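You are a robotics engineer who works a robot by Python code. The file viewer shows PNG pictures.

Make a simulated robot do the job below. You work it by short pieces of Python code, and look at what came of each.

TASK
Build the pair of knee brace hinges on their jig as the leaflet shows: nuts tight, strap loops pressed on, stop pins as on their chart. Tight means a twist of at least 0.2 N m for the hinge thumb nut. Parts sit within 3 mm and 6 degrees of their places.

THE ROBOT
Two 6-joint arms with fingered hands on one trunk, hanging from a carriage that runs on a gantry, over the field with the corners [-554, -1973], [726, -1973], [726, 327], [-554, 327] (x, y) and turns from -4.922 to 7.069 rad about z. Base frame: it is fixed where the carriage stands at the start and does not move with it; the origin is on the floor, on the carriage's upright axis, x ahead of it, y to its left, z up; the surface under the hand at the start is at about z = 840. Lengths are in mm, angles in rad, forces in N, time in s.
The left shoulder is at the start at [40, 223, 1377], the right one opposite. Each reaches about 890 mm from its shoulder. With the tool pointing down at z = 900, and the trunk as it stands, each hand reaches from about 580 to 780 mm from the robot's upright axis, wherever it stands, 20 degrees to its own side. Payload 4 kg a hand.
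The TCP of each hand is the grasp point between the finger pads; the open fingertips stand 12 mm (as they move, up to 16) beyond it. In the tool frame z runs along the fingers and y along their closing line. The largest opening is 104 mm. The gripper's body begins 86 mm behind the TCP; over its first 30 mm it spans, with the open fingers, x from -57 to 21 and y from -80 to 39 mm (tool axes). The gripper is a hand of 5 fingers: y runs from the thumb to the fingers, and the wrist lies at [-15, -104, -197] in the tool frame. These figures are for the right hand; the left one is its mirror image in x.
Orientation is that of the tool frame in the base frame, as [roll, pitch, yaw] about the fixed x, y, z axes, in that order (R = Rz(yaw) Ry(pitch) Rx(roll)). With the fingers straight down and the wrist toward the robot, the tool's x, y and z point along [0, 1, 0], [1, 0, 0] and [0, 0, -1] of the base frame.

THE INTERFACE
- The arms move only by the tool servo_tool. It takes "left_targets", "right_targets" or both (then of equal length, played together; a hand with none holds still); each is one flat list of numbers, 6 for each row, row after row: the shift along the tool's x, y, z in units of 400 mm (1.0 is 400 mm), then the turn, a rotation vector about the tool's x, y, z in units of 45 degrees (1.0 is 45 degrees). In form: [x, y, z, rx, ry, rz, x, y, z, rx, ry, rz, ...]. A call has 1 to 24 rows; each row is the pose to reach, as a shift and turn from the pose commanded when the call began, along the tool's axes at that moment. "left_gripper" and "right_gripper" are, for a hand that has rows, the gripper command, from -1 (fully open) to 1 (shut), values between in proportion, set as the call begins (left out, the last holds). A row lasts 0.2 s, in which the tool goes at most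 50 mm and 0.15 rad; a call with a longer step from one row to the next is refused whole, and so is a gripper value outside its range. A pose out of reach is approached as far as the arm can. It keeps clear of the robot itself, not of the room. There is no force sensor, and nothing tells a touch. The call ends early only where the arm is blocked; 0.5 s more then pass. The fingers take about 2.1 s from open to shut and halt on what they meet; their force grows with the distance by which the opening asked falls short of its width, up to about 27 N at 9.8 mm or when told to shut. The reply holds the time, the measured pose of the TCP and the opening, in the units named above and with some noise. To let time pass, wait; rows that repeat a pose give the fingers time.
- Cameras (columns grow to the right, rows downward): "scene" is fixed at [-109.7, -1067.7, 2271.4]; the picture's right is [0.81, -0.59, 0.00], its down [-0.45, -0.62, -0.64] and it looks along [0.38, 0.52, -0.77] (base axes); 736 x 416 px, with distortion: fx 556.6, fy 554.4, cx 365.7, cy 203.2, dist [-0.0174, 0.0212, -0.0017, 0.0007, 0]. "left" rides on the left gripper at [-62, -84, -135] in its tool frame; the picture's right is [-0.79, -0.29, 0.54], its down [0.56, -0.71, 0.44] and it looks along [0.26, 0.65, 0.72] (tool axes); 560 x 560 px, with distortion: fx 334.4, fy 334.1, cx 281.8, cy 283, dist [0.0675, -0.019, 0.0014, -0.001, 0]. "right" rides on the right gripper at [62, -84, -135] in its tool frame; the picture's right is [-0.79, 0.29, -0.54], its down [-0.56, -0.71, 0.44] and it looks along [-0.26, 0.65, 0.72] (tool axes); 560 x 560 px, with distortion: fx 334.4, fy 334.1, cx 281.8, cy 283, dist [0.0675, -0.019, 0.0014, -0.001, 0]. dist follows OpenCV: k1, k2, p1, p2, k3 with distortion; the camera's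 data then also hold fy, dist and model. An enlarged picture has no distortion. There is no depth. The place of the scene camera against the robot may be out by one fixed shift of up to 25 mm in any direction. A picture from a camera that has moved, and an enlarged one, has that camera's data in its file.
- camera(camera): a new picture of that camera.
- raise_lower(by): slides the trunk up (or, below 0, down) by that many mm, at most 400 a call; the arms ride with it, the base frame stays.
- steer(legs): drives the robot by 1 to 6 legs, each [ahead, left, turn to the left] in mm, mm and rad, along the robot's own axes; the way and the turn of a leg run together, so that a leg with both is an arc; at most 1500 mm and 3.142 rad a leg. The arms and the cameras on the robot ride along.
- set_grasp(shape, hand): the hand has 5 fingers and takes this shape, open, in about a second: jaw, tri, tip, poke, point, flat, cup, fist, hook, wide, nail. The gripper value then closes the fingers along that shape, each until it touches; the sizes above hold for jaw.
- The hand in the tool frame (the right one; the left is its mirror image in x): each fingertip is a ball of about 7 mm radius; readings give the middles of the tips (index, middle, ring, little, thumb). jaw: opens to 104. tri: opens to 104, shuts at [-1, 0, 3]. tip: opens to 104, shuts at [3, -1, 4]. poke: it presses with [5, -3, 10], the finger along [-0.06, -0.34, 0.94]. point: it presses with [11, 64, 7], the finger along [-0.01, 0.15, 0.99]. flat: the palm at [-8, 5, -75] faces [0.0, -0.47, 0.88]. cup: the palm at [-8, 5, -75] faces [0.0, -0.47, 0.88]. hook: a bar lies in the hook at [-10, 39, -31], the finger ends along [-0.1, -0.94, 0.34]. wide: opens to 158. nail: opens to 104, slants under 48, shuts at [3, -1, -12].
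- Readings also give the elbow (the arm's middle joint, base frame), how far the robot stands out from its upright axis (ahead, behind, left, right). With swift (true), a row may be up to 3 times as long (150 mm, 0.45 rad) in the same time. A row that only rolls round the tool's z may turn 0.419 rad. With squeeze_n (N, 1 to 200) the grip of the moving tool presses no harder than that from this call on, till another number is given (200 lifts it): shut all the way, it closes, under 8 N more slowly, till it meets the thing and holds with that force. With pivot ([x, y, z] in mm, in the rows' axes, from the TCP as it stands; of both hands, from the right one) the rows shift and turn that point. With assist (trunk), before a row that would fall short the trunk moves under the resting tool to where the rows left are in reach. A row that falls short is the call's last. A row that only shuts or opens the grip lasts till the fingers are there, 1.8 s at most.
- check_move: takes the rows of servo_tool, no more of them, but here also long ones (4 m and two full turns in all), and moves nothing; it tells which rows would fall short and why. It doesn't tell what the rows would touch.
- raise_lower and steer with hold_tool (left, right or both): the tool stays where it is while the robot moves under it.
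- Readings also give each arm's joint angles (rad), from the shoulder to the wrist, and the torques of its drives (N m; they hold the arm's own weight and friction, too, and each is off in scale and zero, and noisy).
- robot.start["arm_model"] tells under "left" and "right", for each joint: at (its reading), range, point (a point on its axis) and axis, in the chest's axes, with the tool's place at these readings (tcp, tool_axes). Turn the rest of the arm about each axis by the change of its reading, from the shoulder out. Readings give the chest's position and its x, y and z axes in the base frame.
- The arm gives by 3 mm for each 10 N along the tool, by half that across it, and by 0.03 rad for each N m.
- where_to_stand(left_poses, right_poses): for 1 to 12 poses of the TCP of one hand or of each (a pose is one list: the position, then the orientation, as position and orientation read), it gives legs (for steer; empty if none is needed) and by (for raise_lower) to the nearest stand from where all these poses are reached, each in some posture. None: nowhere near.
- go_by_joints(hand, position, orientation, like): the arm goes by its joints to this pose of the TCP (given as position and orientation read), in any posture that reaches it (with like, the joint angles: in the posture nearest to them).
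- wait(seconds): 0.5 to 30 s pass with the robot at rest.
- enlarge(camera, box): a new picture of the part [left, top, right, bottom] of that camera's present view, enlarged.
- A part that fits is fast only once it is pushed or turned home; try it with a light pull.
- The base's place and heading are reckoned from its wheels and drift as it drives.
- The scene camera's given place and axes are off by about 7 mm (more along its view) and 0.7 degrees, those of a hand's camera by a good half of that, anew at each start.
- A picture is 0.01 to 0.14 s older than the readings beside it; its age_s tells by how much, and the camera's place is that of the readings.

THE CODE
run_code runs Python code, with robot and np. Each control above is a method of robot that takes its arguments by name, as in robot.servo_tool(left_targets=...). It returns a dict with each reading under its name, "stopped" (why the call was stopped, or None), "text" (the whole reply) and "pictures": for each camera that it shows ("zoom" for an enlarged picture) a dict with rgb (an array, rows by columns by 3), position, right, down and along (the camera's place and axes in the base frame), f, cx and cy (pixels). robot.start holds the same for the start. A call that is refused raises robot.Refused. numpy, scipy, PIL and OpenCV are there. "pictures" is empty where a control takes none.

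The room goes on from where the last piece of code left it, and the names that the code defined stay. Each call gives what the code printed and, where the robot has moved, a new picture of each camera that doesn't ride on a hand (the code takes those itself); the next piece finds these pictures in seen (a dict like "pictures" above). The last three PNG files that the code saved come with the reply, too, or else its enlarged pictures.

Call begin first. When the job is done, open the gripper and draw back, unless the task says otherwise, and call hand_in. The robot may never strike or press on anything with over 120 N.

Request:
begin()

```text
The code runs in /workdir/runs/start0.
time: 0.0
left_position: [510.0, 294.5, 1087.6]
left_orientation: [-3.14, -0.002, 1.57]
left_width: 103.8
left_shape: jaw
left_fingertips: [[-11.1, 57.9, 3.9], [10.0, 59.7, 4.0], [30.4, 59.0, -0.7], [54.8, 55.4, -17.2], [0.9, -59.0, 2.4]]
left_joint angles: [0.337, 0.124, 0.0, 2.108, 0.12, -1.798, 0.065]
left_joint torques: [12.3, 2.56, -0.27, 5.81, -0.63, 0.87, 0.06]
left_elbow: [182.4, 269.3, 1067.3]
right_position: [602.5, -210.6, 1046.5]
right_orientation: [-3.141, 0.002, 1.571]
right_width: 103.5
right_shape: jaw
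right_fingertips: [[11.4, 58.3, 3.5], [-9.7, 59.3, 4.2], [-30.9, 59.3, -0.4], [-54.6, 55.1, -18.2], [0.7, -59.9, 2.1]]
right_joint angles: [0.497, -0.176, 0.0, 1.681, -0.175, -1.531, -0.019]
right_joint torques: [15.3, -1.39, -1.66, 6.64, -0.91, 0.75, 0.19]
right_elbow: [228.0, -162.1, 1094.0]
trunk travel left (down, up): [-550.0, 250.0]
robot x, y, heading: [-1.2, 1.3, 0.0]
stands out: [679.0, 94.0, 359.0, 287.0]
chest position: [0.5, -0.0, 1377.1]
chest axes: [[1.0, 0.0, 0.0], [0.0, 1.0, 0.0], [0.0, 0.0, 1.0]]
at 0 s; pictures: scene
```

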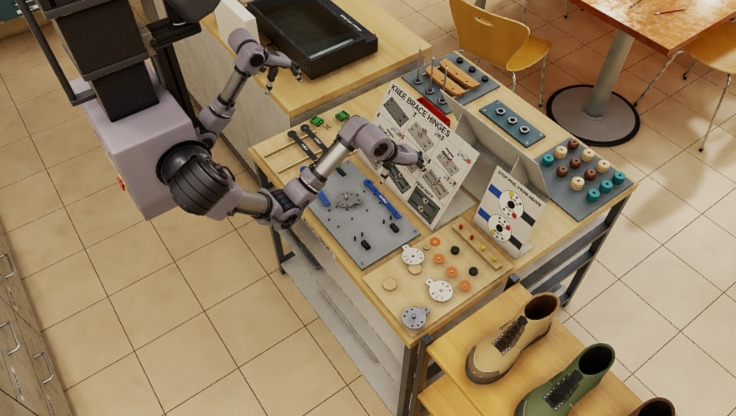

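```python
from PIL import Image
import json
def save(p,name):
    Image.fromarray(p['rgb']).save(name)
print(robot.start.keys())
print(json.dumps(robot.start['arm_model'],default=str))
r=robot.enlarge(camera='scene',box=[365,75,490,235]); save(r['pictures']['zoom'],'a.png'); print(r['pictures']['zoom']['rgb'].shape); print(r['text'])
r=robot.enlarge(camera='scene',box=[460,155,560,265]); save(r['pictures']['zoom'],'b.png')
r=robot.enlarge(camera='scene',box=[290,140,430,280]); save(r['pictures']['zoom'],'c.png')
```

```text
dict_keys(['stopped', 'text', 'time', 'left_position', 'left_orientation', 'left_width', 'left_shape', 'left_fingertips', 'left_joint angles', 'left_joint torques', 'left_elbow', 'right_position', 'right_orientation', 'right_width', 'right_shape', 'right_fingertips', 'right_joint angles', 'right_joint torques', 'right_elbow', 'trunk travel left (down, up)', 'robot x, y, heading', 'stands out', 'chest position', 'chest axes', 'pictures', 'arm_model'])
{"left": {"at": [0.33755, 0.12427, 0.0, 2.10906, 0.12113, -1.79699, 0.06545], "range": [[-1.15192, 2.96706], [-0.40143, 2.56563], [0.0, 0.0], [0.03491, 2.51327], [-2.86234, 2.86234], [-2.00713, 2.00713], [-3.00197, 3.00197]], "point": [[40.0, 152.4, 0.0], [40.0, 223.0, 0.0], [73.9, 235.8, -96.6], [181.6, 265.6, -312.2], [268.3, 262.6, -255.8], [406.3, 311.7, -92.8], [439.4, 311.7, -136.7]], "axis": [[0.0, -1.0, 0.0], [0.9436, 0.0, 0.3312], [0.0, 0.0, 0.0], [0.041, -0.9923, -0.1169], [-0.6417, 0.0635, -0.7643], [-0.0518, -0.9979, -0.0394], [-0.6018, -0.0003, 0.7986]], "slides": [false, false, false, false, false, false, false], "tcp": [510.7, 296.7, -290.1], "tool_axes": [[-0.0004, 1.0, 0.0001], [1.0, 0.0004, 0.0], [0.0, 0.0001, -1.0]]}, "right": {"at": [0.49759, -0.17628, 0.0, 1.68023, -0.17436, -1.5303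, -0.0192], "range": [[-1.15192, 2.96706], [-0.40143, 2.56563], [0.0, 0.0], [0.03491, 2.51327], [-2.86234, 2.86234], [-2.00713, 2.00713], [-3.00197, 3.00197]], "point": [[40.0, -152.3, 0.0], [40.0, -223.0, 0.0], [88.5, -204.9, -89.3], [228.3, -162.6, -283.3], [326.6, -159.2, -251.5], [498.3, -225.8, -132.7], [531.4, -225.8, -176.7]], "axis": [[0.0, -1.0, 0.0], [-0.8788, 0.0, -0.4772], [0.0, 0.0, 0.0], [0.0837, -0.9845, -0.1541], [0.8222, -0.0192, 0.5689], [-0.0152, -0.9998, -0.0116], [0.6019, 0.0001, -0.7986]], "slides": [false, false, false, false, false, false, false], "tcp": [602.8, -210.8, -330.0], "tool_axes": [[-0.0001, 1.0, 0.0001], [1.0, 0.0001, 0.0001], [0.0001, 0.0001, -1.0]]}}
(416, 736, 3)
2.59 times; it has an f, cx and cy of its own
at 0 s; pictures: a.png, b.png, c.png
```

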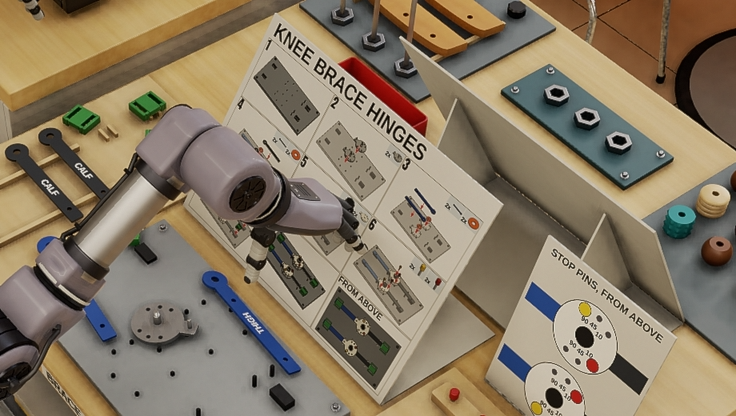

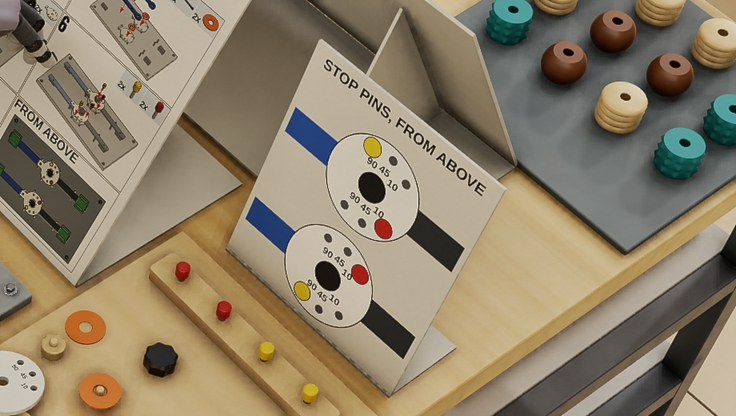

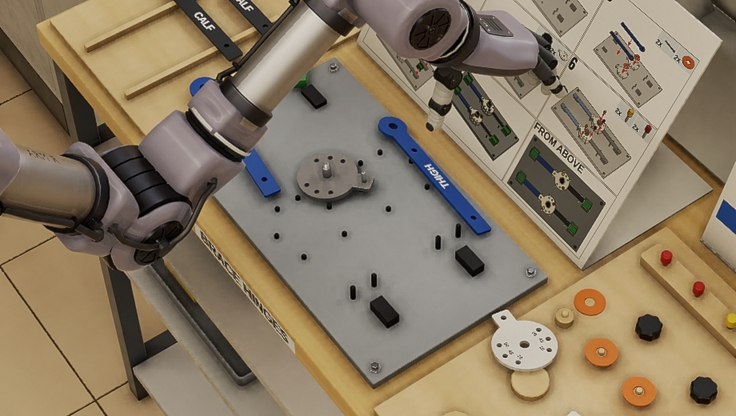

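```python
r=robot.enlarge(camera='scene',box=[360,215,520,335]); save(r['pictures']['zoom'],'a.png')
r=robot.camera(camera='left'); save(r['pictures']['left'],'b.png'); 
print({k:v for k,v in r['pictures']['left'].items() if k!='rgb'})
r=robot.camera(camera='right'); save(r['pictures']['right'],'c.png')
print({k:v for k,v in r['pictures']['right'].items() if k!='rgb'})
print({k:v for k,v in robot.start['pictures']['scene'].items() if k!='rgb'})
```

```text
{'position': array([ 426.6,  236.3, 1221.9]), 'right': array([-0.2884, -0.7882, -0.5436]), 'down': array([-0.7059,  0.5586, -0.4355]), 'along': array([ 0.6469,  0.2581, -0.7175]), 'f': 334.4, 'cx': 281.8, 'cy': 283.0, 'fy': 334.1, 'dist': array([ 0.0675, -0.019 ,  0.0014, -0.001 ,  0.    ]), 'model': 'radial', 'age_s': 0.05}
{'position': array([ 519.4, -150.3, 1182.1]), 'right': array([ 0.2881, -0.7888,  0.5429]), 'down': array([-0.7066, -0.5577, -0.4355]), 'along': array([ 0.6464, -0.2581, -0.718 ]), 'f': 334.4, 'cx': 281.8, 'cy': 283.0, 'fy': 334.1, 'dist': array([ 0.0675, -0.019 ,  0.0014, -0.001 ,  0.    ]), 'model': 'radial', 'age_s': 0.021}
{'position': array([ -109.7, -1067.7,  2271.4]), 'right': array([ 0.8108, -0.5853,  0.    ]), 'down': array([-0.448 , -0.6206, -0.6436]), 'along': array([ 0.3767,  0.5218, -0.7654]), 'f': 556.6, 'cx': 365.7, 'cy': 203.2, 'fy': 554.4, 'dist': array([-0.0174,  0.0212, -0.0017,  0.0007,  0.    ]), 'model': 'radial', 'age_s': 0.097}
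at 0 s; pictures: a.png, b.png, c.png
```

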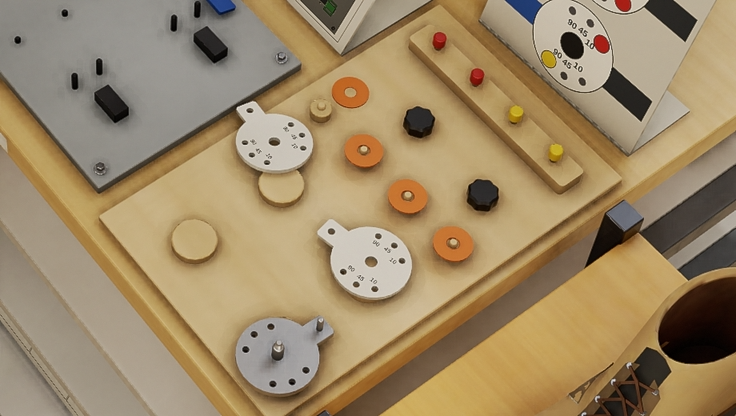

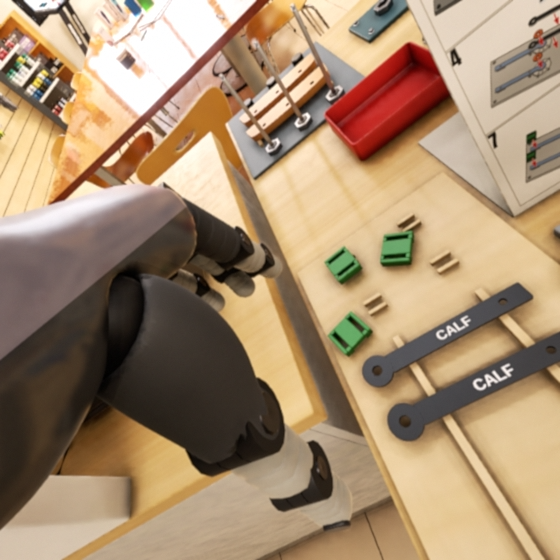

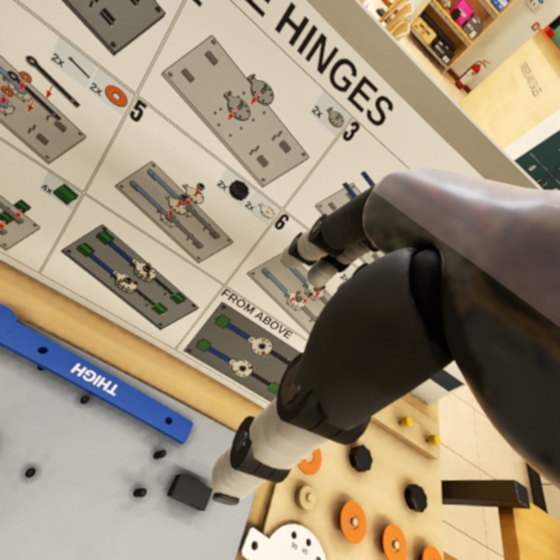

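```python
import cv2, time
from scipy.spatial.transform import Rotation as Rot
np.set_printoptions(precision=3,suppress=True,linewidth=160)
S={'last':robot.start}
def upd(r):
    if 'left_position' in r: S['last']=r
    return r
def pose(h,r=None):
    r=r or S['last']
    return np.array(r[h+'_position'],float), Rot.from_euler('xyz',r[h+'_orientation']).as_matrix()
CMD={h:pose(h) for h in ('left','right')}
RD=np.array([[0,1,0],[1,0,0],[0,0,-1.]]).T
def Rz(a): return Rot.from_euler('z',a,degrees=True).as_matrix()
def Rx(a): return Rot.from_euler('x',a,degrees=True).as_matrix()
def Ry(a): return Rot.from_euler('y',a,degrees=True).as_matrix()
def rowfor(h,p,R,base=None):
    p0,R0=base or CMD[h]
    return list(R0.T@(np.array(p)-p0)/400)+list(Rot.from_matrix(R0.T@R).as_rotvec()/(np.pi/4))
def interp(p0,R0,p,R,step=40,astep=0.13):
    p=np.array(p,float)
    rv=Rot.from_matrix(R0.T@R).as_rotvec()
    n=max(1,int(np.ceil(max(np.linalg.norm(p-p0)/step,np.linalg.norm(rv)/astep)-1e-9)))
    return [(p0+(p-p0)*k/n,R0@Rot.from_rotvec(rv*k/n).as_matrix()) for k in range(1,n+1)]
def brief(h,r=None):
    r=r or S['last']
    p,R=pose(h,r)
    e=Rot.from_matrix(R@CMD[h][1].T).as_rotvec()
    print(h,'t',r['time'],'p',p,'err',p-CMD[h][0],'rerr',np.degrees(e).round(1),'w',r[h+'_width'],'stop',r.get('stopped'))
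def play(h,poses,grip=None,quiet=False,**kw):
    r=None
    while poses:
        ch,poses=poses[:24],poses[24:]
        rows=[]
        for p,R in ch: rows+=rowfor(h,p,R)
        a={h+'_targets':[float(x) for x in rows]}
        if grip is not None: a[h+'_gripper']=float(grip)
        r=upd(robot.servo_tool(**a,**kw))
        CMD[h]=(np.array(ch[-1][0],float),ch[-1][1])
        if r['stopped']:
            print('STOPPED',r['stopped']); print(r['text'][:600]); CMD[h]=pose(h); break
    if not quiet: brief(h)
    return r
def move(h,p=None,R=None,step=40,astep=0.13,grip=None,**kw):
    p0,R0=CMD[h]
    if p is None: p=p0
    if R is None: R=R0
    return play(h,interp(p0,R0,p,R,step,astep),grip,**kw)
def rel(h,d,**kw): return move(h,CMD[h][0]+np.array(d,float),**kw)
def check(h,p,R):
    r=robot.check_move(**{h+'_targets':[float(x) for x in rowfor(h,p,R)]})
    return r['text']
def cam(c,name=None):
    r=robot.camera(camera=c); p=r['pictures'][c]
    if name: save(p,name)
    return p
def zoom(c,box,name=None):
    r=robot.enlarge(camera=c,box=[int(b) for b in box]); p=r['pictures']['zoom']
    if name: save(p,name)
    return p
def KD(p):
    K=np.array([[p['f'],0,p['cx']],[0,p.get('fy',p['f']),p['cy']],[0,0,1.]])
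    return K,np.array(p.get('dist',np.zeros(5)),float)
def axes(p):
    M=np.array([p['right'],p['down'],p['along']]).T
    u,_,vt=np.linalg.svd(M); return u@vt
def ray(p,uv):
    K,D=KD(p)
    x=cv2.undistortPoints(np.array([[uv]],float),K,D)[0,0]
    d=axes(p)@np.array([x[0],x[1],1]); return np.array(p['position'],float),d/np.linalg.norm(d)
def onz(p,uv,z):
    o,d=ray(p,uv); return o+d*(z-o[2])/d[2]
def proj(p,X):
    K,D=KD(p); X=np.atleast_2d(np.array(X,float))
    c=(X-p['position'])@axes(p)
    return cv2.projectPoints(c,np.zeros(3),np.zeros(3),K,D)[0][:,0]
def tri(obs):
    A=np.zeros((3,3));b=np.zeros(3)
    rs=[ray(p,uv) for p,uv in obs]
    for o,d in rs:
        M=np.eye(3)-np.outer(d,d);A+=M;b+=M@o
    X=np.linalg.solve(A,b)
    return X,[np.linalg.norm(np.cross(X-o,d)) for o,d in rs]
sc=robot.start['pictures']['scene']
for n,uv in dict(jigNR=(362,269),jigFR=(418,233),jigFL=(353,160),leafR=(430,228),trayNR=(421,334),tabNL=(248,148),tabNR=(410,343),chartL=(474,220),chartR=(514,258)).items():
    print(n,onz(sc,uv,845))
print(check('right',[500,-250,1150],RD))
move('right',[500,-250,1150],RD)
cam('right','c.png')
zoom('scene',[365,75,490,235],'a.png')
```

```text
jigNR [ 429.246 -301.854  845.   ]
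jigFR [ 654.845 -294.909  845.   ]
jigFL [674.227  95.969 845.   ]
leafR [ 699.083 -301.883  845.   ]
trayNR [ 436.612 -575.144  845.   ]
tabNL [398.088 371.26  845.   ]
tabNR [ 394.547 -578.466  845.   ]
chartL [ 836.88  -360.756  845.   ]
chartR [ 833.956 -544.399  845.   ]
every row is in reach
right fingertips at the last pose, as now bent (base frame): [[558.0, -239.0, 1147.0], [559.0, -260.0, 1146.0], [559.0, -281.0, 1150.0], [555.0, -305.0, 1168.0], [441.0, -250.0, 1148.0]]
right t 1.3 p [ 501.5 -250.9 1148.1] err [ 1.5 -0.9 -1.9] rerr [-0.  -0.1 -0. ] w 103.9 stop None
at 1 s; pictures: scene, c.png, a.png
```

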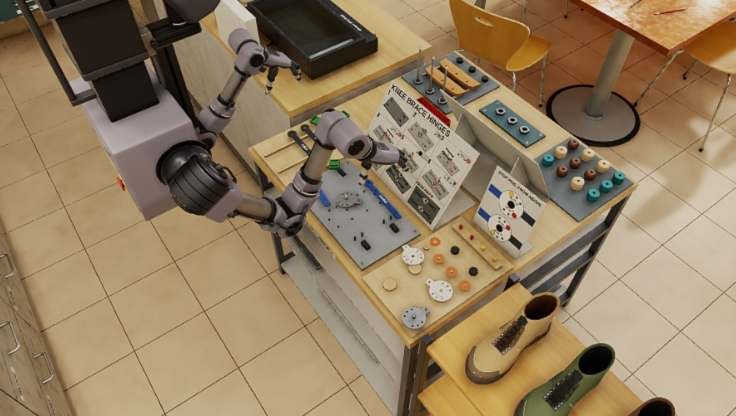

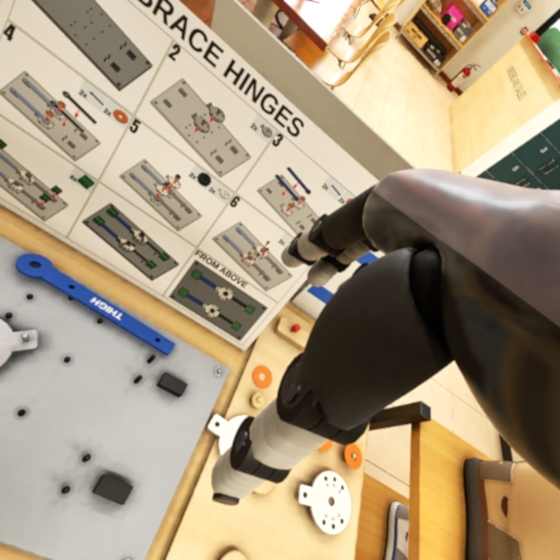

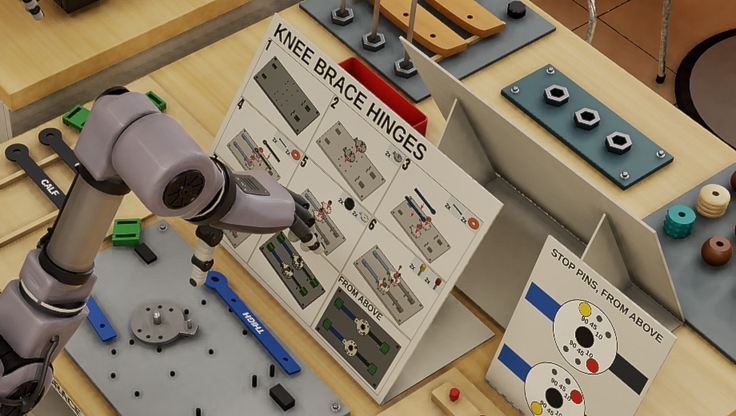

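```python
def upright(p,out=None,scale=1.0):
    # virtual camera about the same centre, looking at picture centre, with base z up
    H,W=p['rgb'].shape[:2]
    o,d=ray(p,(W/2,H/2))
    rt=np.cross(d,[0,0,1.]); rt/=np.linalg.norm(rt); dn=np.cross(d,rt)
    o2,d2=ray(p,(W/2+10,H/2)); f=10/np.arccos(d@d2)*scale
    n=out or int(max(H,W)*scale*1.2)
    u,v=np.meshgrid(np.arange(n)-n/2,np.arange(n)-n/2)
    X=o+1000*(d+u[...,None]/f*rt+v[...,None]/f*dn)
    uv=proj(p,X.reshape(-1,3)).reshape(n,n,2).astype(np.float32)
    return cv2.remap(p['rgb'],uv[...,0],uv[...,1],cv2.INTER_CUBIC)
def sv(im,name): Image.fromarray(im).save(name)
z=zoom('right',[140,60,280,200]); sv(upright(z,scale=1.4),'a.png'); print({k:v for k,v in z.items() if k!='rgb'})
z=zoom('right',[0,50,140,190]); sv(upright(z,scale=1.4),'b.png')
z=zoom('right',[110,130,240,260]); sv(upright(z,scale=1.4),'c.png')
```

```text
{'position': array([ 416.9, -190.4, 1285.7]), 'right': array([ 0.287, -0.789,  0.543]), 'down': array([-0.705, -0.558, -0.438]), 'along': array([ 0.649, -0.258, -0.716]), 'f': 1357.0, 'cx': 566.6, 'cy': 889.2, 'age_s': 0.017}
at 1 s; pictures: a.png, b.png, c.png
```

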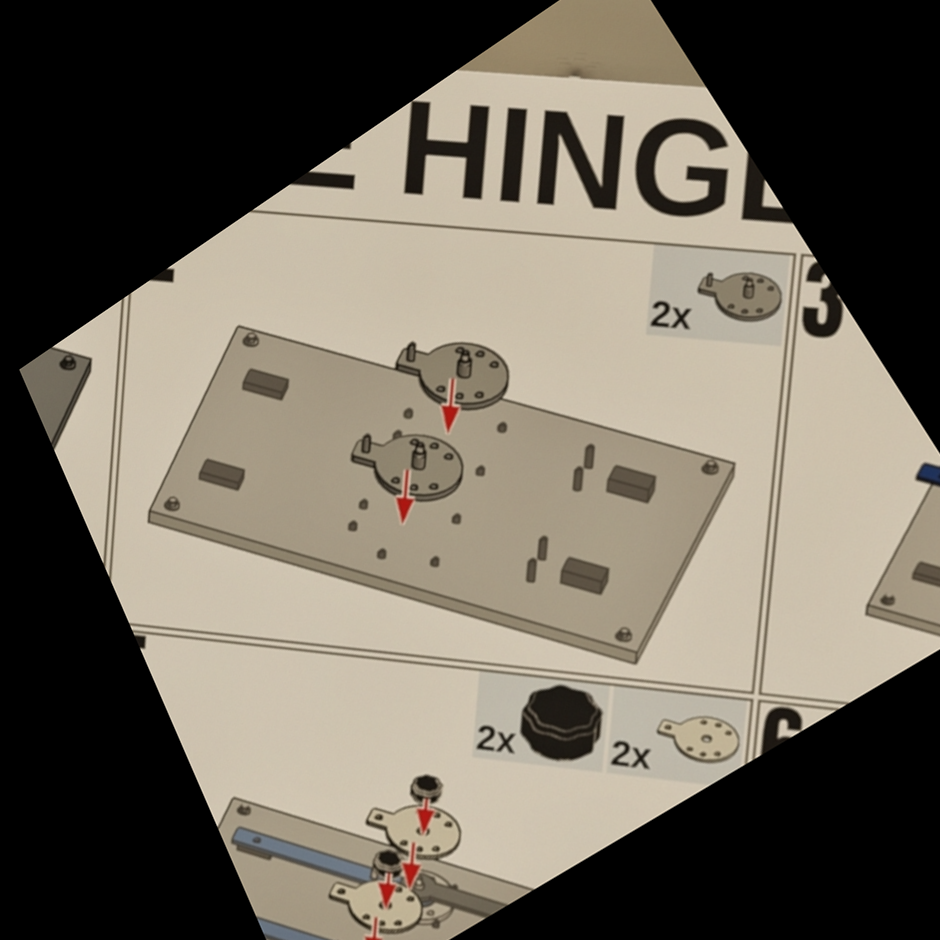

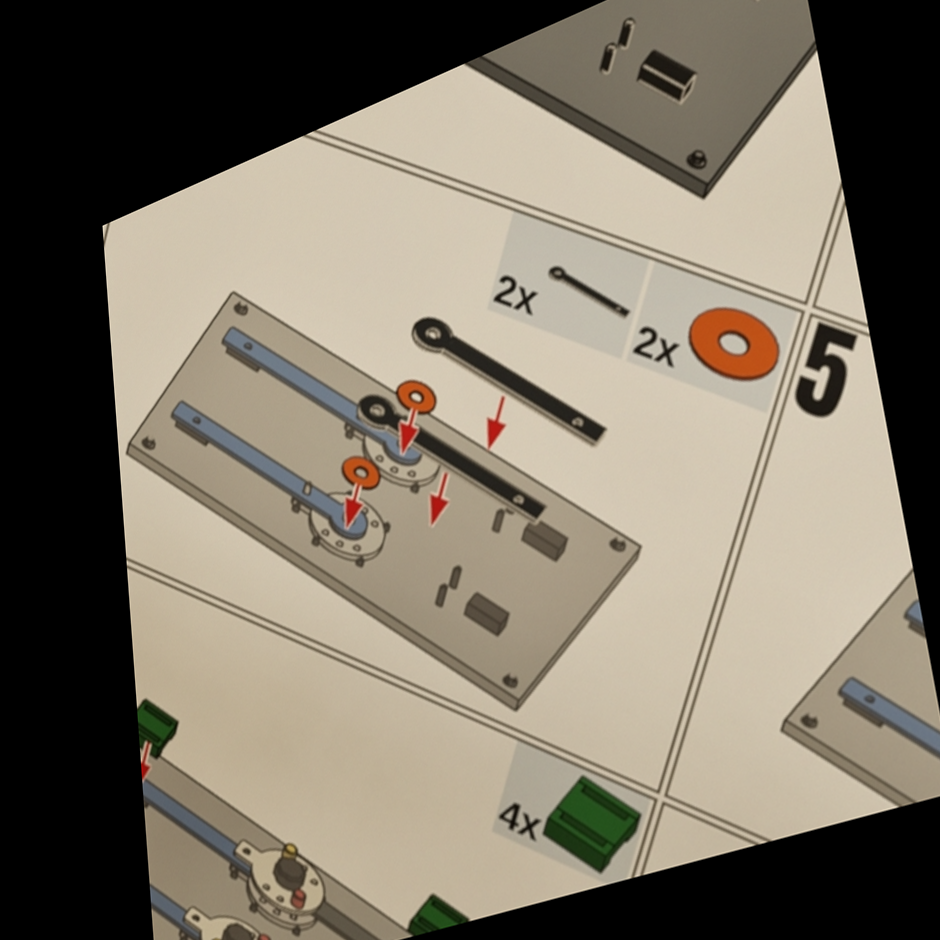

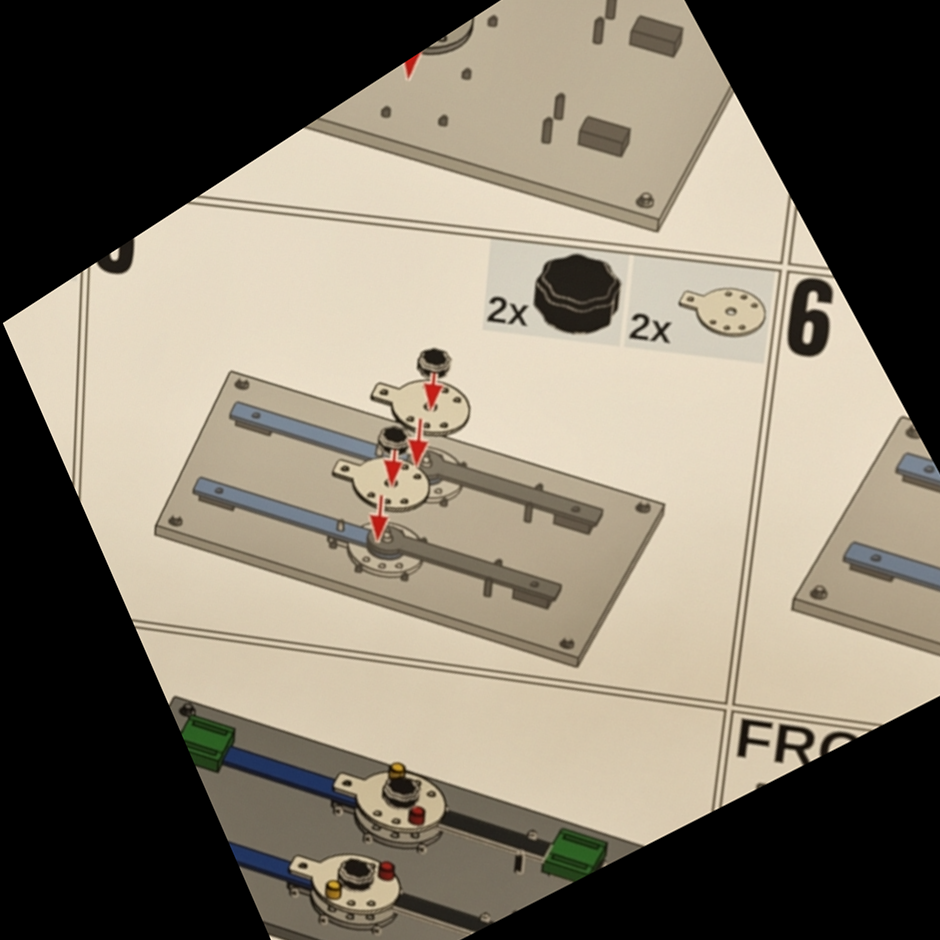

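```python
z=zoom('right',[160,235,280,355]); sv(upright(z,scale=1.4),'a.png')
z=zoom('right',[70,185,190,305]); sv(upright(z,scale=1.4),'b.png')
move('right',[500,-370,1150],RD)
cam('right','c.png')
```

```text
right t 2.4 p [ 501.3 -370.  1150.1] err [1.3 0.  0.1] rerr [ 0.   0.3 -0.1] w 103.9 stop None
at 2 s; pictures: scene, a.png, b.png, c.png
```

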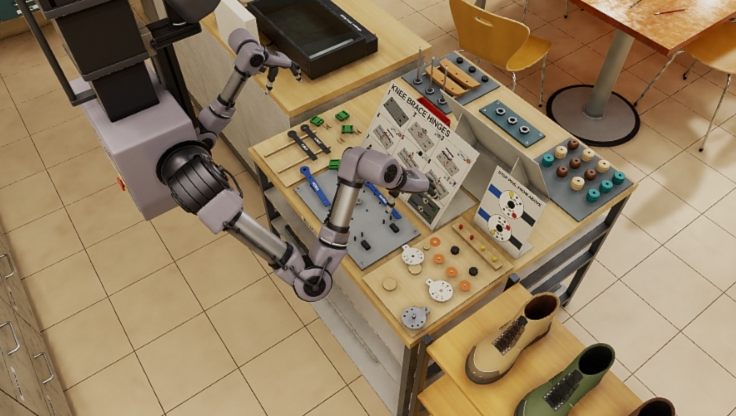

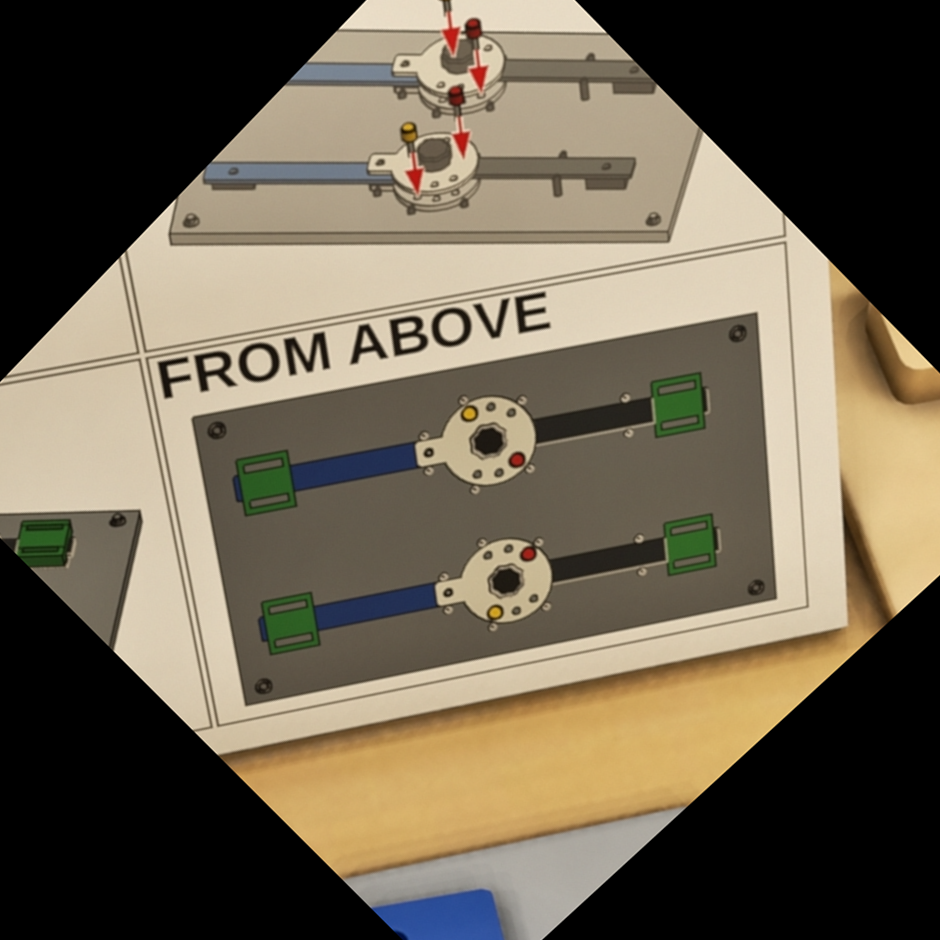

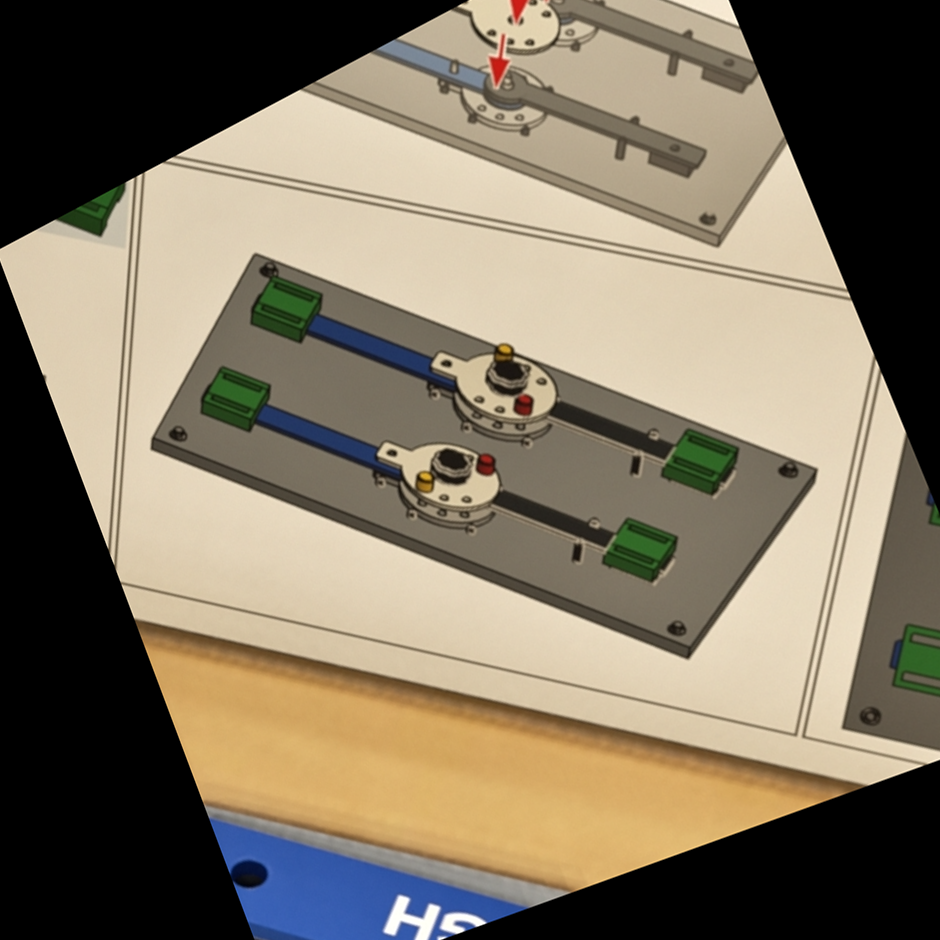

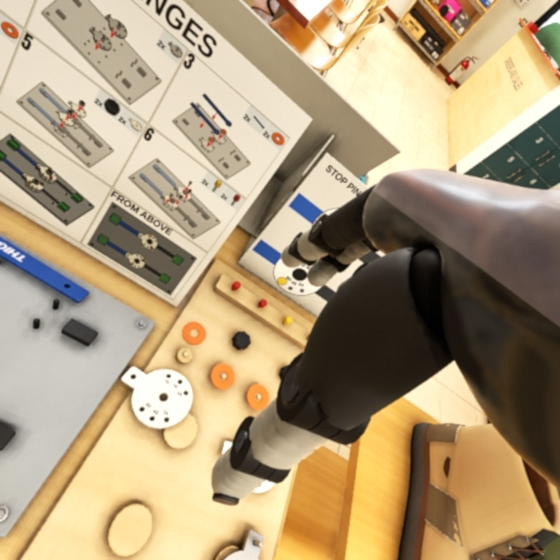

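```python
z=zoom('right',[165,70,295,200]); sv(upright(z,scale=1.5),'a.png')
z=zoom('right',[120,130,250,260]); sv(upright(z,scale=1.4),'b.png')
zoom('scene',[250,100,400,215],'c.png')
```

```text
at 2 s; pictures: a.png, b.png, c.png
```

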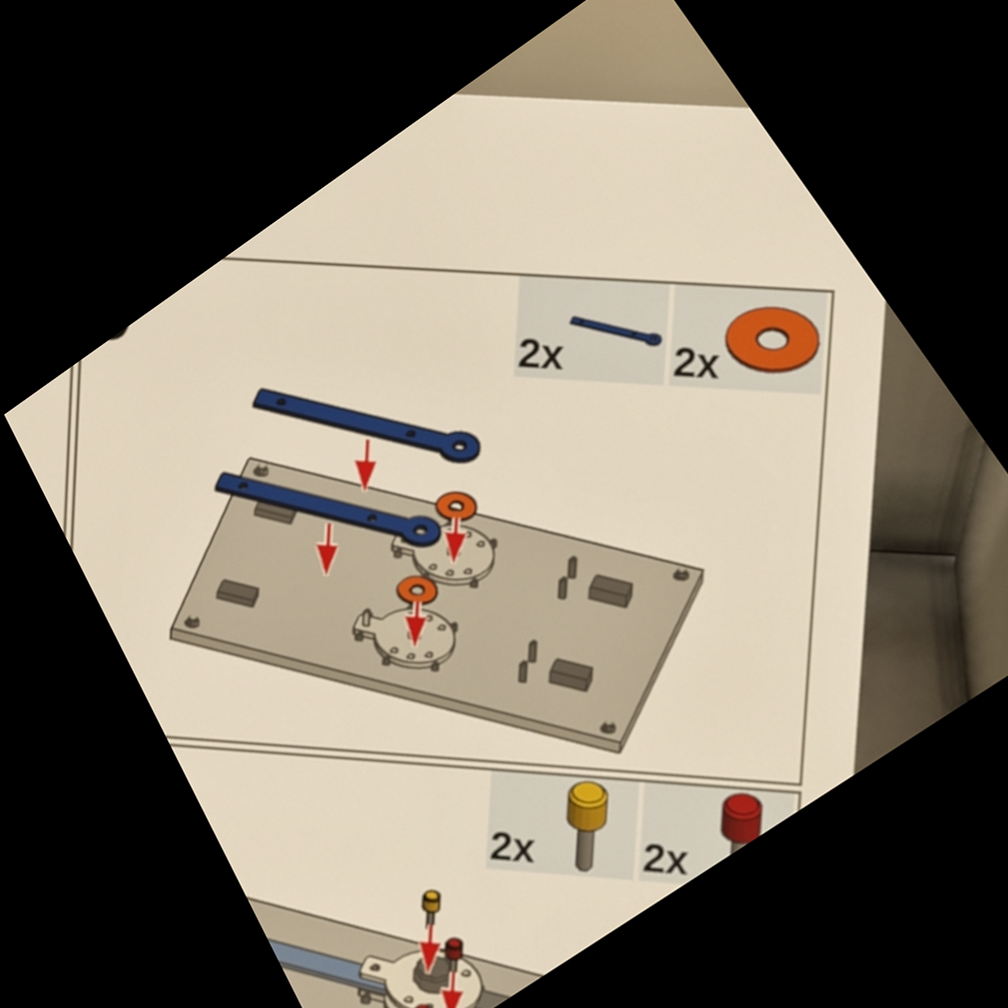

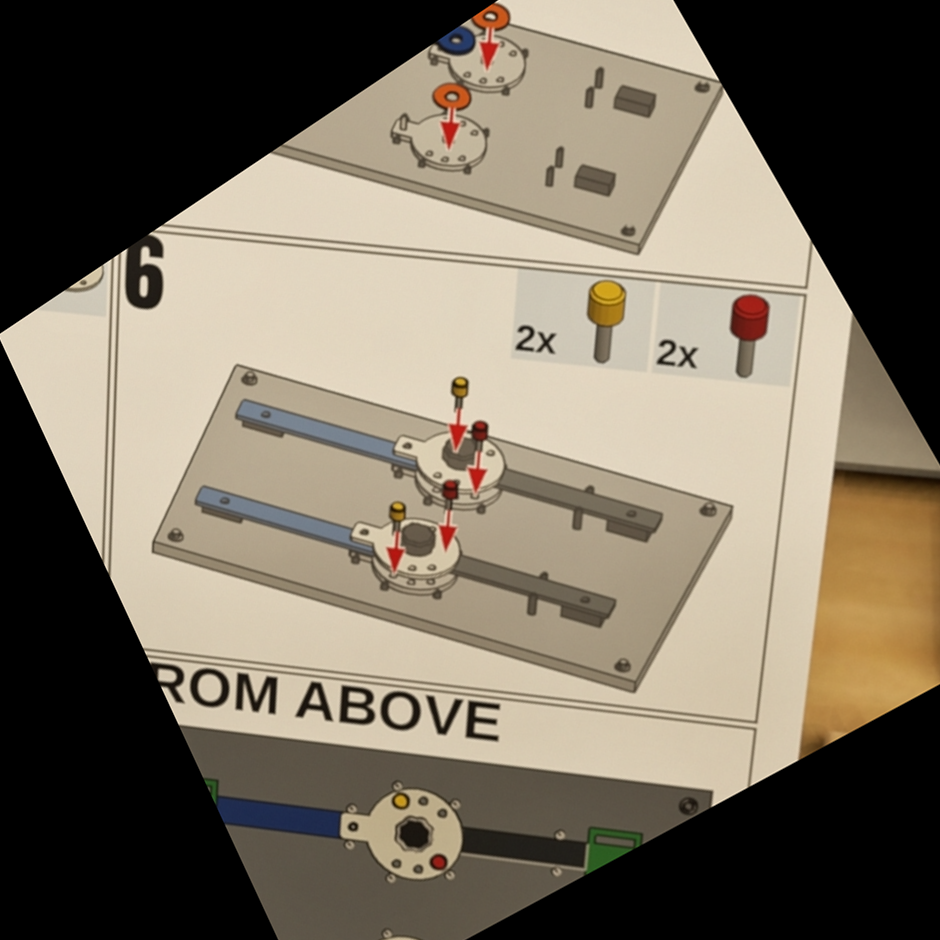

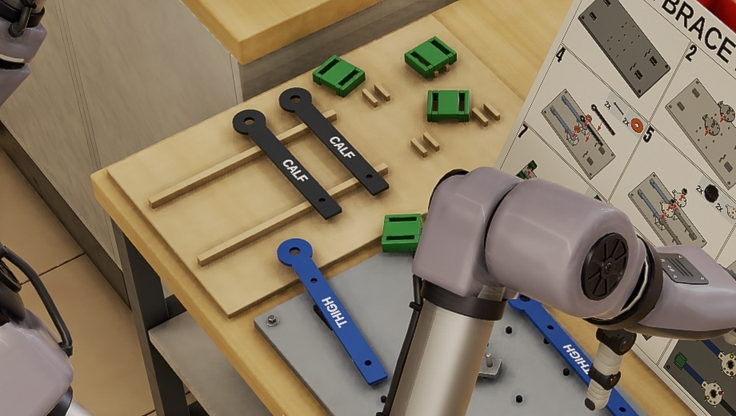

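```python
P=[];t0=time.time()
for i in range(6):
    r=robot.camera(camera='right'); p=r['pictures']['right']
    print(list(r.keys()) if i==0 else '',p['position'],p['along'],p['right'])
print(time.time()-t0)
for i in range(6):
    r=upd(robot.wait(seconds=0.5)); print(r['time'],r['right_position'],r['right_orientation'],r['right_joint angles'],r['right_joint torques'],r['right_width'],r['robot x, y, heading'],r['chest position'])
print(r['text'])
print(robot.where_to_stand(right_poses=[[500,-100,870,np.pi,0,np.pi/2]])['text'])
```

```text
['stopped', 'text', 'taken', 'pictures'] [ 416.9 -309.3 1285.2] [ 0.645 -0.255 -0.721] [ 0.291 -0.79   0.54 ]
 [ 416.9 -309.3 1285.2] [ 0.645 -0.255 -0.721] [ 0.291 -0.79   0.54 ]
 [ 416.9 -309.3 1285.2] [ 0.645 -0.255 -0.721] [ 0.291 -0.79   0.54 ]
 [ 416.9 -309.3 1285.2] [ 0.645 -0.255 -0.721] [ 0.291 -0.79   0.54 ]
 [ 416.9 -309.3 1285.2] [ 0.645 -0.255 -0.721] [ 0.291 -0.79   0.54 ]
 [ 416.9 -309.3 1285.2] [ 0.645 -0.255 -0.721] [ 0.291 -0.79   0.54 ]
8.406562089920044
2.9 [501.2, -370.0, 1150.0] [-3.142, 0.001, 1.57] [0.374, 0.56, 0.0, 2.178, 0.557, -1.819, 0.318] [11.07, 8.3, -2.06, 5.01, -1.03, 0.71, 0.14] 103.9 [-1.2, 1.3, 0.0] [0.5, 0.1, 1377.1]
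3.4 [501.2, -370.1, 1150.0] [-3.142, 0.001, 1.57] [0.374, 0.56, 0.0, 2.178, 0.557, -1.819, 0.318] [11.6, 8.03, -1.99, 4.83, -1.02, 0.65, 0.13] 103.9 [-1.2, 1.3, 0.0] [0.5, -0.0, 1377.1]
3.9 [501.2, -370.0, 1150.0] [-3.142, 0.001, 1.57] [0.374, 0.56, 0.0, 2.178, 0.557, -1.819, 0.318] [11.9, 8.5, -1.78, 5.03, -1.03, 0.7, 0.19] 103.9 [-1.2, 1.3, 0.0] [0.5, -0.0, 1377.1]
4.4 [501.2, -370.0, 1150.0] [-3.142, 0.001, 1.57] [0.374, 0.56, 0.0, 2.178, 0.557, -1.819, 0.318] [11.47, 8.59, -1.9, 5.31, -1.01, 0.66, 0.16] 103.9 [-1.2, 1.3, 0.0] [0.5, -0.0, 1377.1]
4.9 [501.2, -370.0, 1150.0] [-3.142, 0.001, 1.57] [0.374, 0.56, 0.0, 2.178, 0.557, -1.819, 0.318] [11.72, 8.19, -1.69, 4.87, -1.0, 0.73, 0.16] 103.9 [-1.2, 1.3, 0.0] [0.5, -0.0, 1377.1]
5.4 [501.2, -370.0, 1150.0] [-3.142, 0.001, 1.57] [0.374, 0.56, 0.0, 2.178, 0.557, -1.819, 0.318] [11.51, 8.24, -2.07, 4.81, -1.03, 0.68, 0.17] 103.9 [-1.2, 1.3, 0.0] [0.5, -0.0, 1377.1]
time: 5.4
left_position: [510.0, 294.5, 1087.6]
left_orientation: [-3.14, -0.002, 1.57]
left_width: 103.8
left_shape: jaw
left_fingertips: [[-11.1, 57.9, 3.9], [10.0, 59.7, 4.0], [30.4, 59.0, -0.7], [54.8, 55.4, -17.2], [0.9, -59.0, 2.4]]
left_joint angles: [0.337, 0.124, 0.0, 2.108, 0.12, -1.798, 0.065]
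left_joint torques: [12.45, 2.64, -0.73, 5.97, -0.61, 0.84, 0.01]
left_elbow: [183.7, 266.2, 1066.8]
right_position: [501.2, -370.0, 1150.0]
right_orientation: [-3.142, 0.001, 1.57]
right_width: 103.9
right_shape: jaw
right_fingertips: [[11.4, 58.3, 3.5], [-9.7, 59.3, 4.2], [-30.9, 59.3, -0.4], [-54.6, 55.1, -18.2], [0.7, -59.9, 2.1]]
right_joint angles: [0.374, 0.56, 0.0, 2.178, 0.557, -1.819, 0.318]
right_joint torques: [11.51, 8.24, -2.07, 4.81, -1.03, 0.68, 0.17]
right_elbow: [175.1, -404.3, 1115.6]
trunk travel left (down, up): [-550.0, 250.0]
robot x, y, heading: [-1.2, 1.3, 0.0]
stands out: [587.0, 94.0, 359.0, 480.0]
chest position: [0.5, -0.0, 1377.1]
chest axes: [[1.0, 0.0, 0.0], [0.0, 1.0, 0.0], [0.0, 0.0, 1.0]]
legs: [[0.0, 150.0, 0.0]]
by: 0.0
at 5 s; pictures: scene
```

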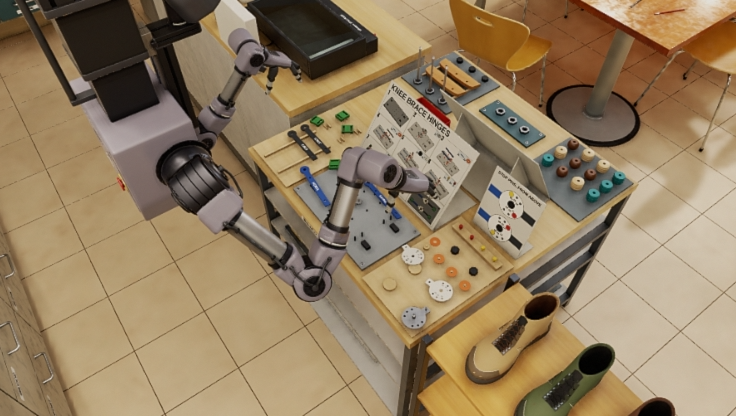

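```python
from scipy.optimize import least_squares
AM=robot.start['arm_model']
def fk(h,q,full=False):
    m=AM[h]; R=np.eye(3); t=np.zeros(3); pts=[];axs=[]
    for i in range(7):
        a=np.array(m['axis'][i]); p=np.array(m['point'][i])
        pts.append(R@p+t); axs.append(R@a)
        if i==2: continue
        a=a/np.linalg.norm(a); th=q[i]-m['at'][i]
        Kx=np.array([[0,-a[2],a[1]],[a[2],0,-a[0]],[-a[1],a[0],0]])
        Ri=np.eye(3)+np.sin(th)*Kx+(1-np.cos(th))*Kx@Kx
        t=R@(p-Ri@p)+t; R=R@Ri
    P=R@np.array(m['tcp'])+t; RR=R@np.array(m['tool_axes']).T
    return (P,RR,np.array(pts),np.array(axs)) if full else (P,RR)
IDX=[0,1,3,4,5,6]
def ik(h,p,R,q0=None,it=40):
    m=AM[h]; q=np.array(q0 if q0 is not None else m['at'],float); lo,hi=np.array(m['range']).T
    for k in range(it):
        P,RR,pts,axs=fk(h,q,True)
        e=np.r_[(p-P)/300,Rot.from_matrix(R@RR.T).as_rotvec()]
        if np.linalg.norm(e)<1e-4: break
        J=np.array([np.r_[np.cross(axs[i],P-pts[i])/300,axs[i]] for i in IDX]).T
        dq=J.T@np.linalg.solve(J@J.T+1e-4*np.eye(6),e)
        dq*=min(1,0.4/np.abs(dq).max())
        q[IDX]+=dq; q=np.clip(q,lo,hi)
    marg=np.min(np.minimum(q-lo,hi-q)[IDX])
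    return q,np.linalg.norm(e),marg,pts[3]
def chest(r=None):
    r=r or S['last']; return np.array(r['chest position']),np.array(r['chest axes']).T
c,Rc=chest()
print(fk('right',S['last']['right_joint angles'])[0]+c)
def yawrange(h,p,tilt=np.eye(3)):
    q,e,mg,el=ik(h,p,RD)
    if e>1e-3: return None
    out=[]
    for sgn in (-1,1):
        qq=q.copy(); a=0
        while abs(a)<200:
            q2,e,mg2,el2=ik(h,p,Rz(a+sgn*10)@RD,qq)
            if e>1e-3 or mg2<0.03 or np.abs(q2-qq).max()>0.6: break
            a+=sgn*10; qq=q2
        out.append(a)
    return out,int(el[0]),int(el[2]-p[2])
for dz in (-500,-420,-340):
    print('dz',dz)
    for x in (450,520,590,660):
        print(x,[yawrange('right',np.array([x,y,dz])) for y in (-450,-350,-250,-150)])
```

```text
[ 500.521 -369.646 1149.447]
dz -500
450 [([-140, 110], 29, 214), ([-120, 110], 31, 168), ([-120, 100], 39, 155), None]
520 [([-140, 80], 107, 200), ([-160, 120], 105, 169), ([-160, 160], 107, 161), ([0, 160], 106, 180)]
590 [([-100, 50], 187, 215), ([-110, 70], 177, 189), ([-110, 90], 175, 182), ([-50, 100], 172, 194)]
660 [([-60, 10], 276, 271), ([-70, 40], 253, 233), ([-70, 50], 245, 222), ([-60, 60], 242, 230)]
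dz -420
450 [([-100, 100], 26, 178), ([-100, 100], 43, 98), ([-50, 90], 62, 76), None]
520 [([-120, 100], 105, 139), ([-110, 90], 117, 97), ([-110, 90], 127, 86), None]
590 [([-120, 70], 184, 144), ([-130, 100], 186, 115), ([-130, 110], 188, 108), ([-10, 120], 183, 124)]
660 [([-90, 30], 261, 183), ([-90, 60], 252, 153), ([-90, 70], 248, 145), ([-80, 80], 244, 155)]
dz -340
450 [([-80, 90], 32, 191), ([-80, 90], 71, 36), ([-30, 80], 109, 3), None]
520 [([-100, 80], 115, 87), ([-90, 80], 145, 31), ([-90, 80], 164, 19), None]
590 [([-140, 80], 196, 82), ([-110, 90], 209, 50), ([-100, 90], 216, 43), ([0, 90], 207, 63)]
660 [([-100, 50], 268, 115), ([-100, 70], 267, 88), ([-100, 90], 267, 80), ([-30, 90], 261, 91)]
at 5 s; pictures: none, as the robot has not moved
```

```python
pl=cam('left')
print('table2 corner',tri([(sc,(291,113)),(pl,(325,420))]))
print('box',tri([(sc,(255,17)),(pl,(130,478))]))
zoom('scene',[190,0,370,130],'a.png')
upd(robot.set_grasp(shape='nail',hand='right'))
print(S['last']['right_fingertips'],S['last']['right_width'])
move('right',[520,-330,1020],RD,grip=0.2)
upd(robot.wait(seconds=1))
print(S['last']['right_fingertips'],S['last']['right_width'])
cam('right','c.png')
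```

```text
table2 corner (array([547.228, 342.751, 943.371]), [np.float64(26.453491448974624), np.float64(26.453491448974635)])
box (array([ -163.133, -1201.022,  2356.075]), [np.float64(3.850775813139829), np.float64(3.8507758131400154)])
[[11.4, 57.6, 2.2], [-9.2, -2.8, -43.4], [-26.3, -7.4, -51.9], [-42.4, -9.4, -56.4], [0.7, -59.9, 2.1]] 99.4
right t 7.6 p [ 520.2 -330.4 1019.7] err [ 0.2 -0.4 -0.3] rerr [-0.1 -0.  -0. ] w 47.4 stop None
[[7.3, 27.1, -13.5], [-9.6, -4.0, -46.5], [-25.6, -7.4, -55.5], [-41.9, -9.3, -62.3], [1.3, -29.6, -13.1]] 41.2
at 9 s; pictures: scene, a.png, c.png
```

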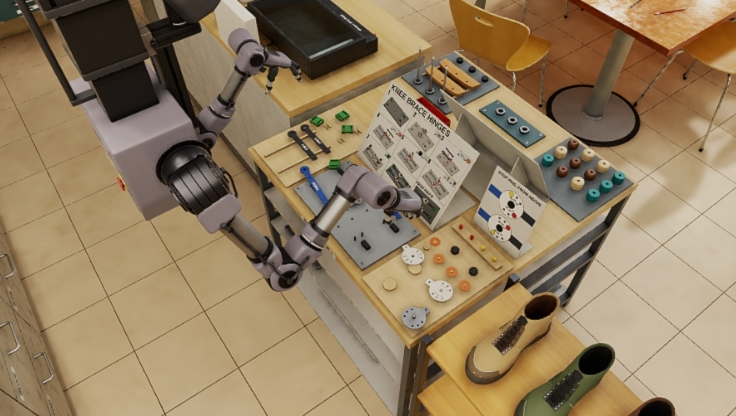

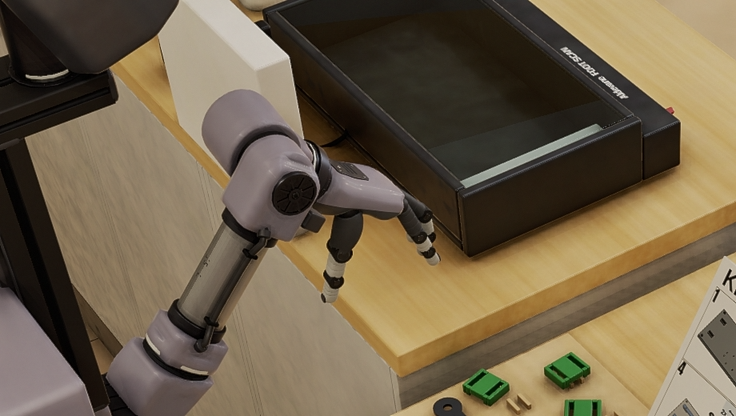

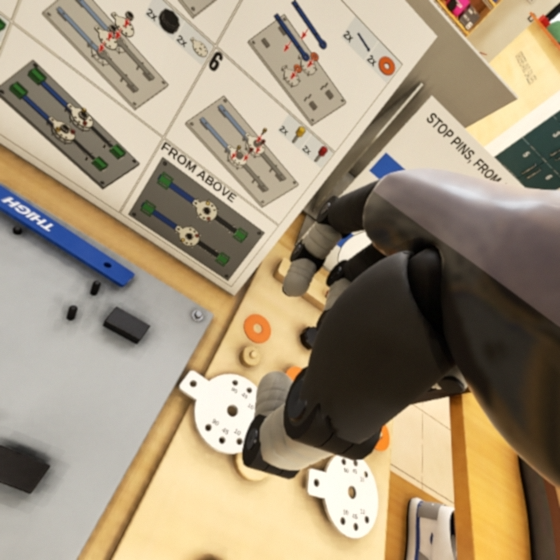

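```python
def ortho(p,xr,yr,z,res=2.0,grid=20,label=True):
    xs=np.arange(xr[1],xr[0],-1/res); ys=np.arange(yr[1],yr[0],-1/res)
    Y,X=np.meshgrid(ys,xs); Pw=np.stack([X,Y,np.full_like(X,z)],-1).reshape(-1,3)
    c=(Pw-p['position'])@axes(p); K,D=KD(p)
    x=c[:,0]/c[:,2]; y=c[:,1]/c[:,2]; r2=x*x+y*y
    f=1+D[0]*r2+D[1]*r2*r2
    u=K[0,0]*(x*f+2*D[2]*x*y+D[3]*(r2+2*x*x))+K[0,2]; v=K[1,1]*(y*f+D[2]*(r2+2*y*y)+2*D[3]*x*y)+K[1,2]
    bad=(c[:,2]<=0)|(r2>2.2); u[bad]=-10
    im=cv2.remap(p['rgb'],u.reshape(X.shape).astype(np.float32),v.reshape(X.shape).astype(np.float32),cv2.INTER_CUBIC)
    if grid:
        im=im.copy()
        for gx in range(int(np.ceil(xr[0]/grid))*grid,int(xr[1])+1,grid):
            r=int(round((xr[1]-gx)*res))
            if label: cv2.putText(im,str(gx),(1,r-2),0,0.38,(255,0,255),1,cv2.LINE_AA)
            for gy in range(int(np.ceil(yr[0]/grid))*grid,int(yr[1])+1,grid):
                cc=int(round((yr[1]-gy)*res)); cv2.drawMarker(im,(cc,r),(255,0,255),cv2.MARKER_CROSS,5,1)
        if label:
            for gy in range(int(np.ceil(yr[0]/grid))*grid,int(yr[1])+1,grid):
                cv2.putText(im,str(gy),(int((yr[1]-gy)*res)-10,10),0,0.35,(255,0,255),1,cv2.LINE_AA)
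    return im
LOG=[]
def snap(h,name=None):
    upd(robot.wait(seconds=0.5))
    p=cam(h,name); p['tcp']=pose(h); p['hand']=h; p['q']=S['last'][h+'_joint angles']; LOG.append(p); return p
upd(robot.set_grasp(shape='nail',hand='left'))
move('left',[480,294,1100],RD,grip=0.5)
a=snap('left')
print(check('left',[470,230,1030],RD))
move('left',[480,250,1060],RD)
b=snap('left','a.png')
sv(ortho(b,(390,720),(-80,380),848,2.0),'b.png')
```

```text
left t 10.2 p [ 480.4  296.7 1098.9] err [ 0.4  2.7 -1.1] rerr [ 0.1 -0.2 -0.1] w 71.2 stop None
every row is in reach
left fingertips at the last pose, as now bent (base frame): [[491.0, 224.0, 1041.0], [467.0, 242.0, 1076.0], [464.0, 258.0, 1084.0], [461.0, 274.0, 1090.0], [448.0, 232.0, 1042.0]]
left t 12.0 p [ 480.4  252.4 1058.8] err [ 0.4  2.4 -1.2] rerr [-0.1  0.1  0.1] w 27.1 stop None
at 12 s; pictures: scene, a.png, b.png
```

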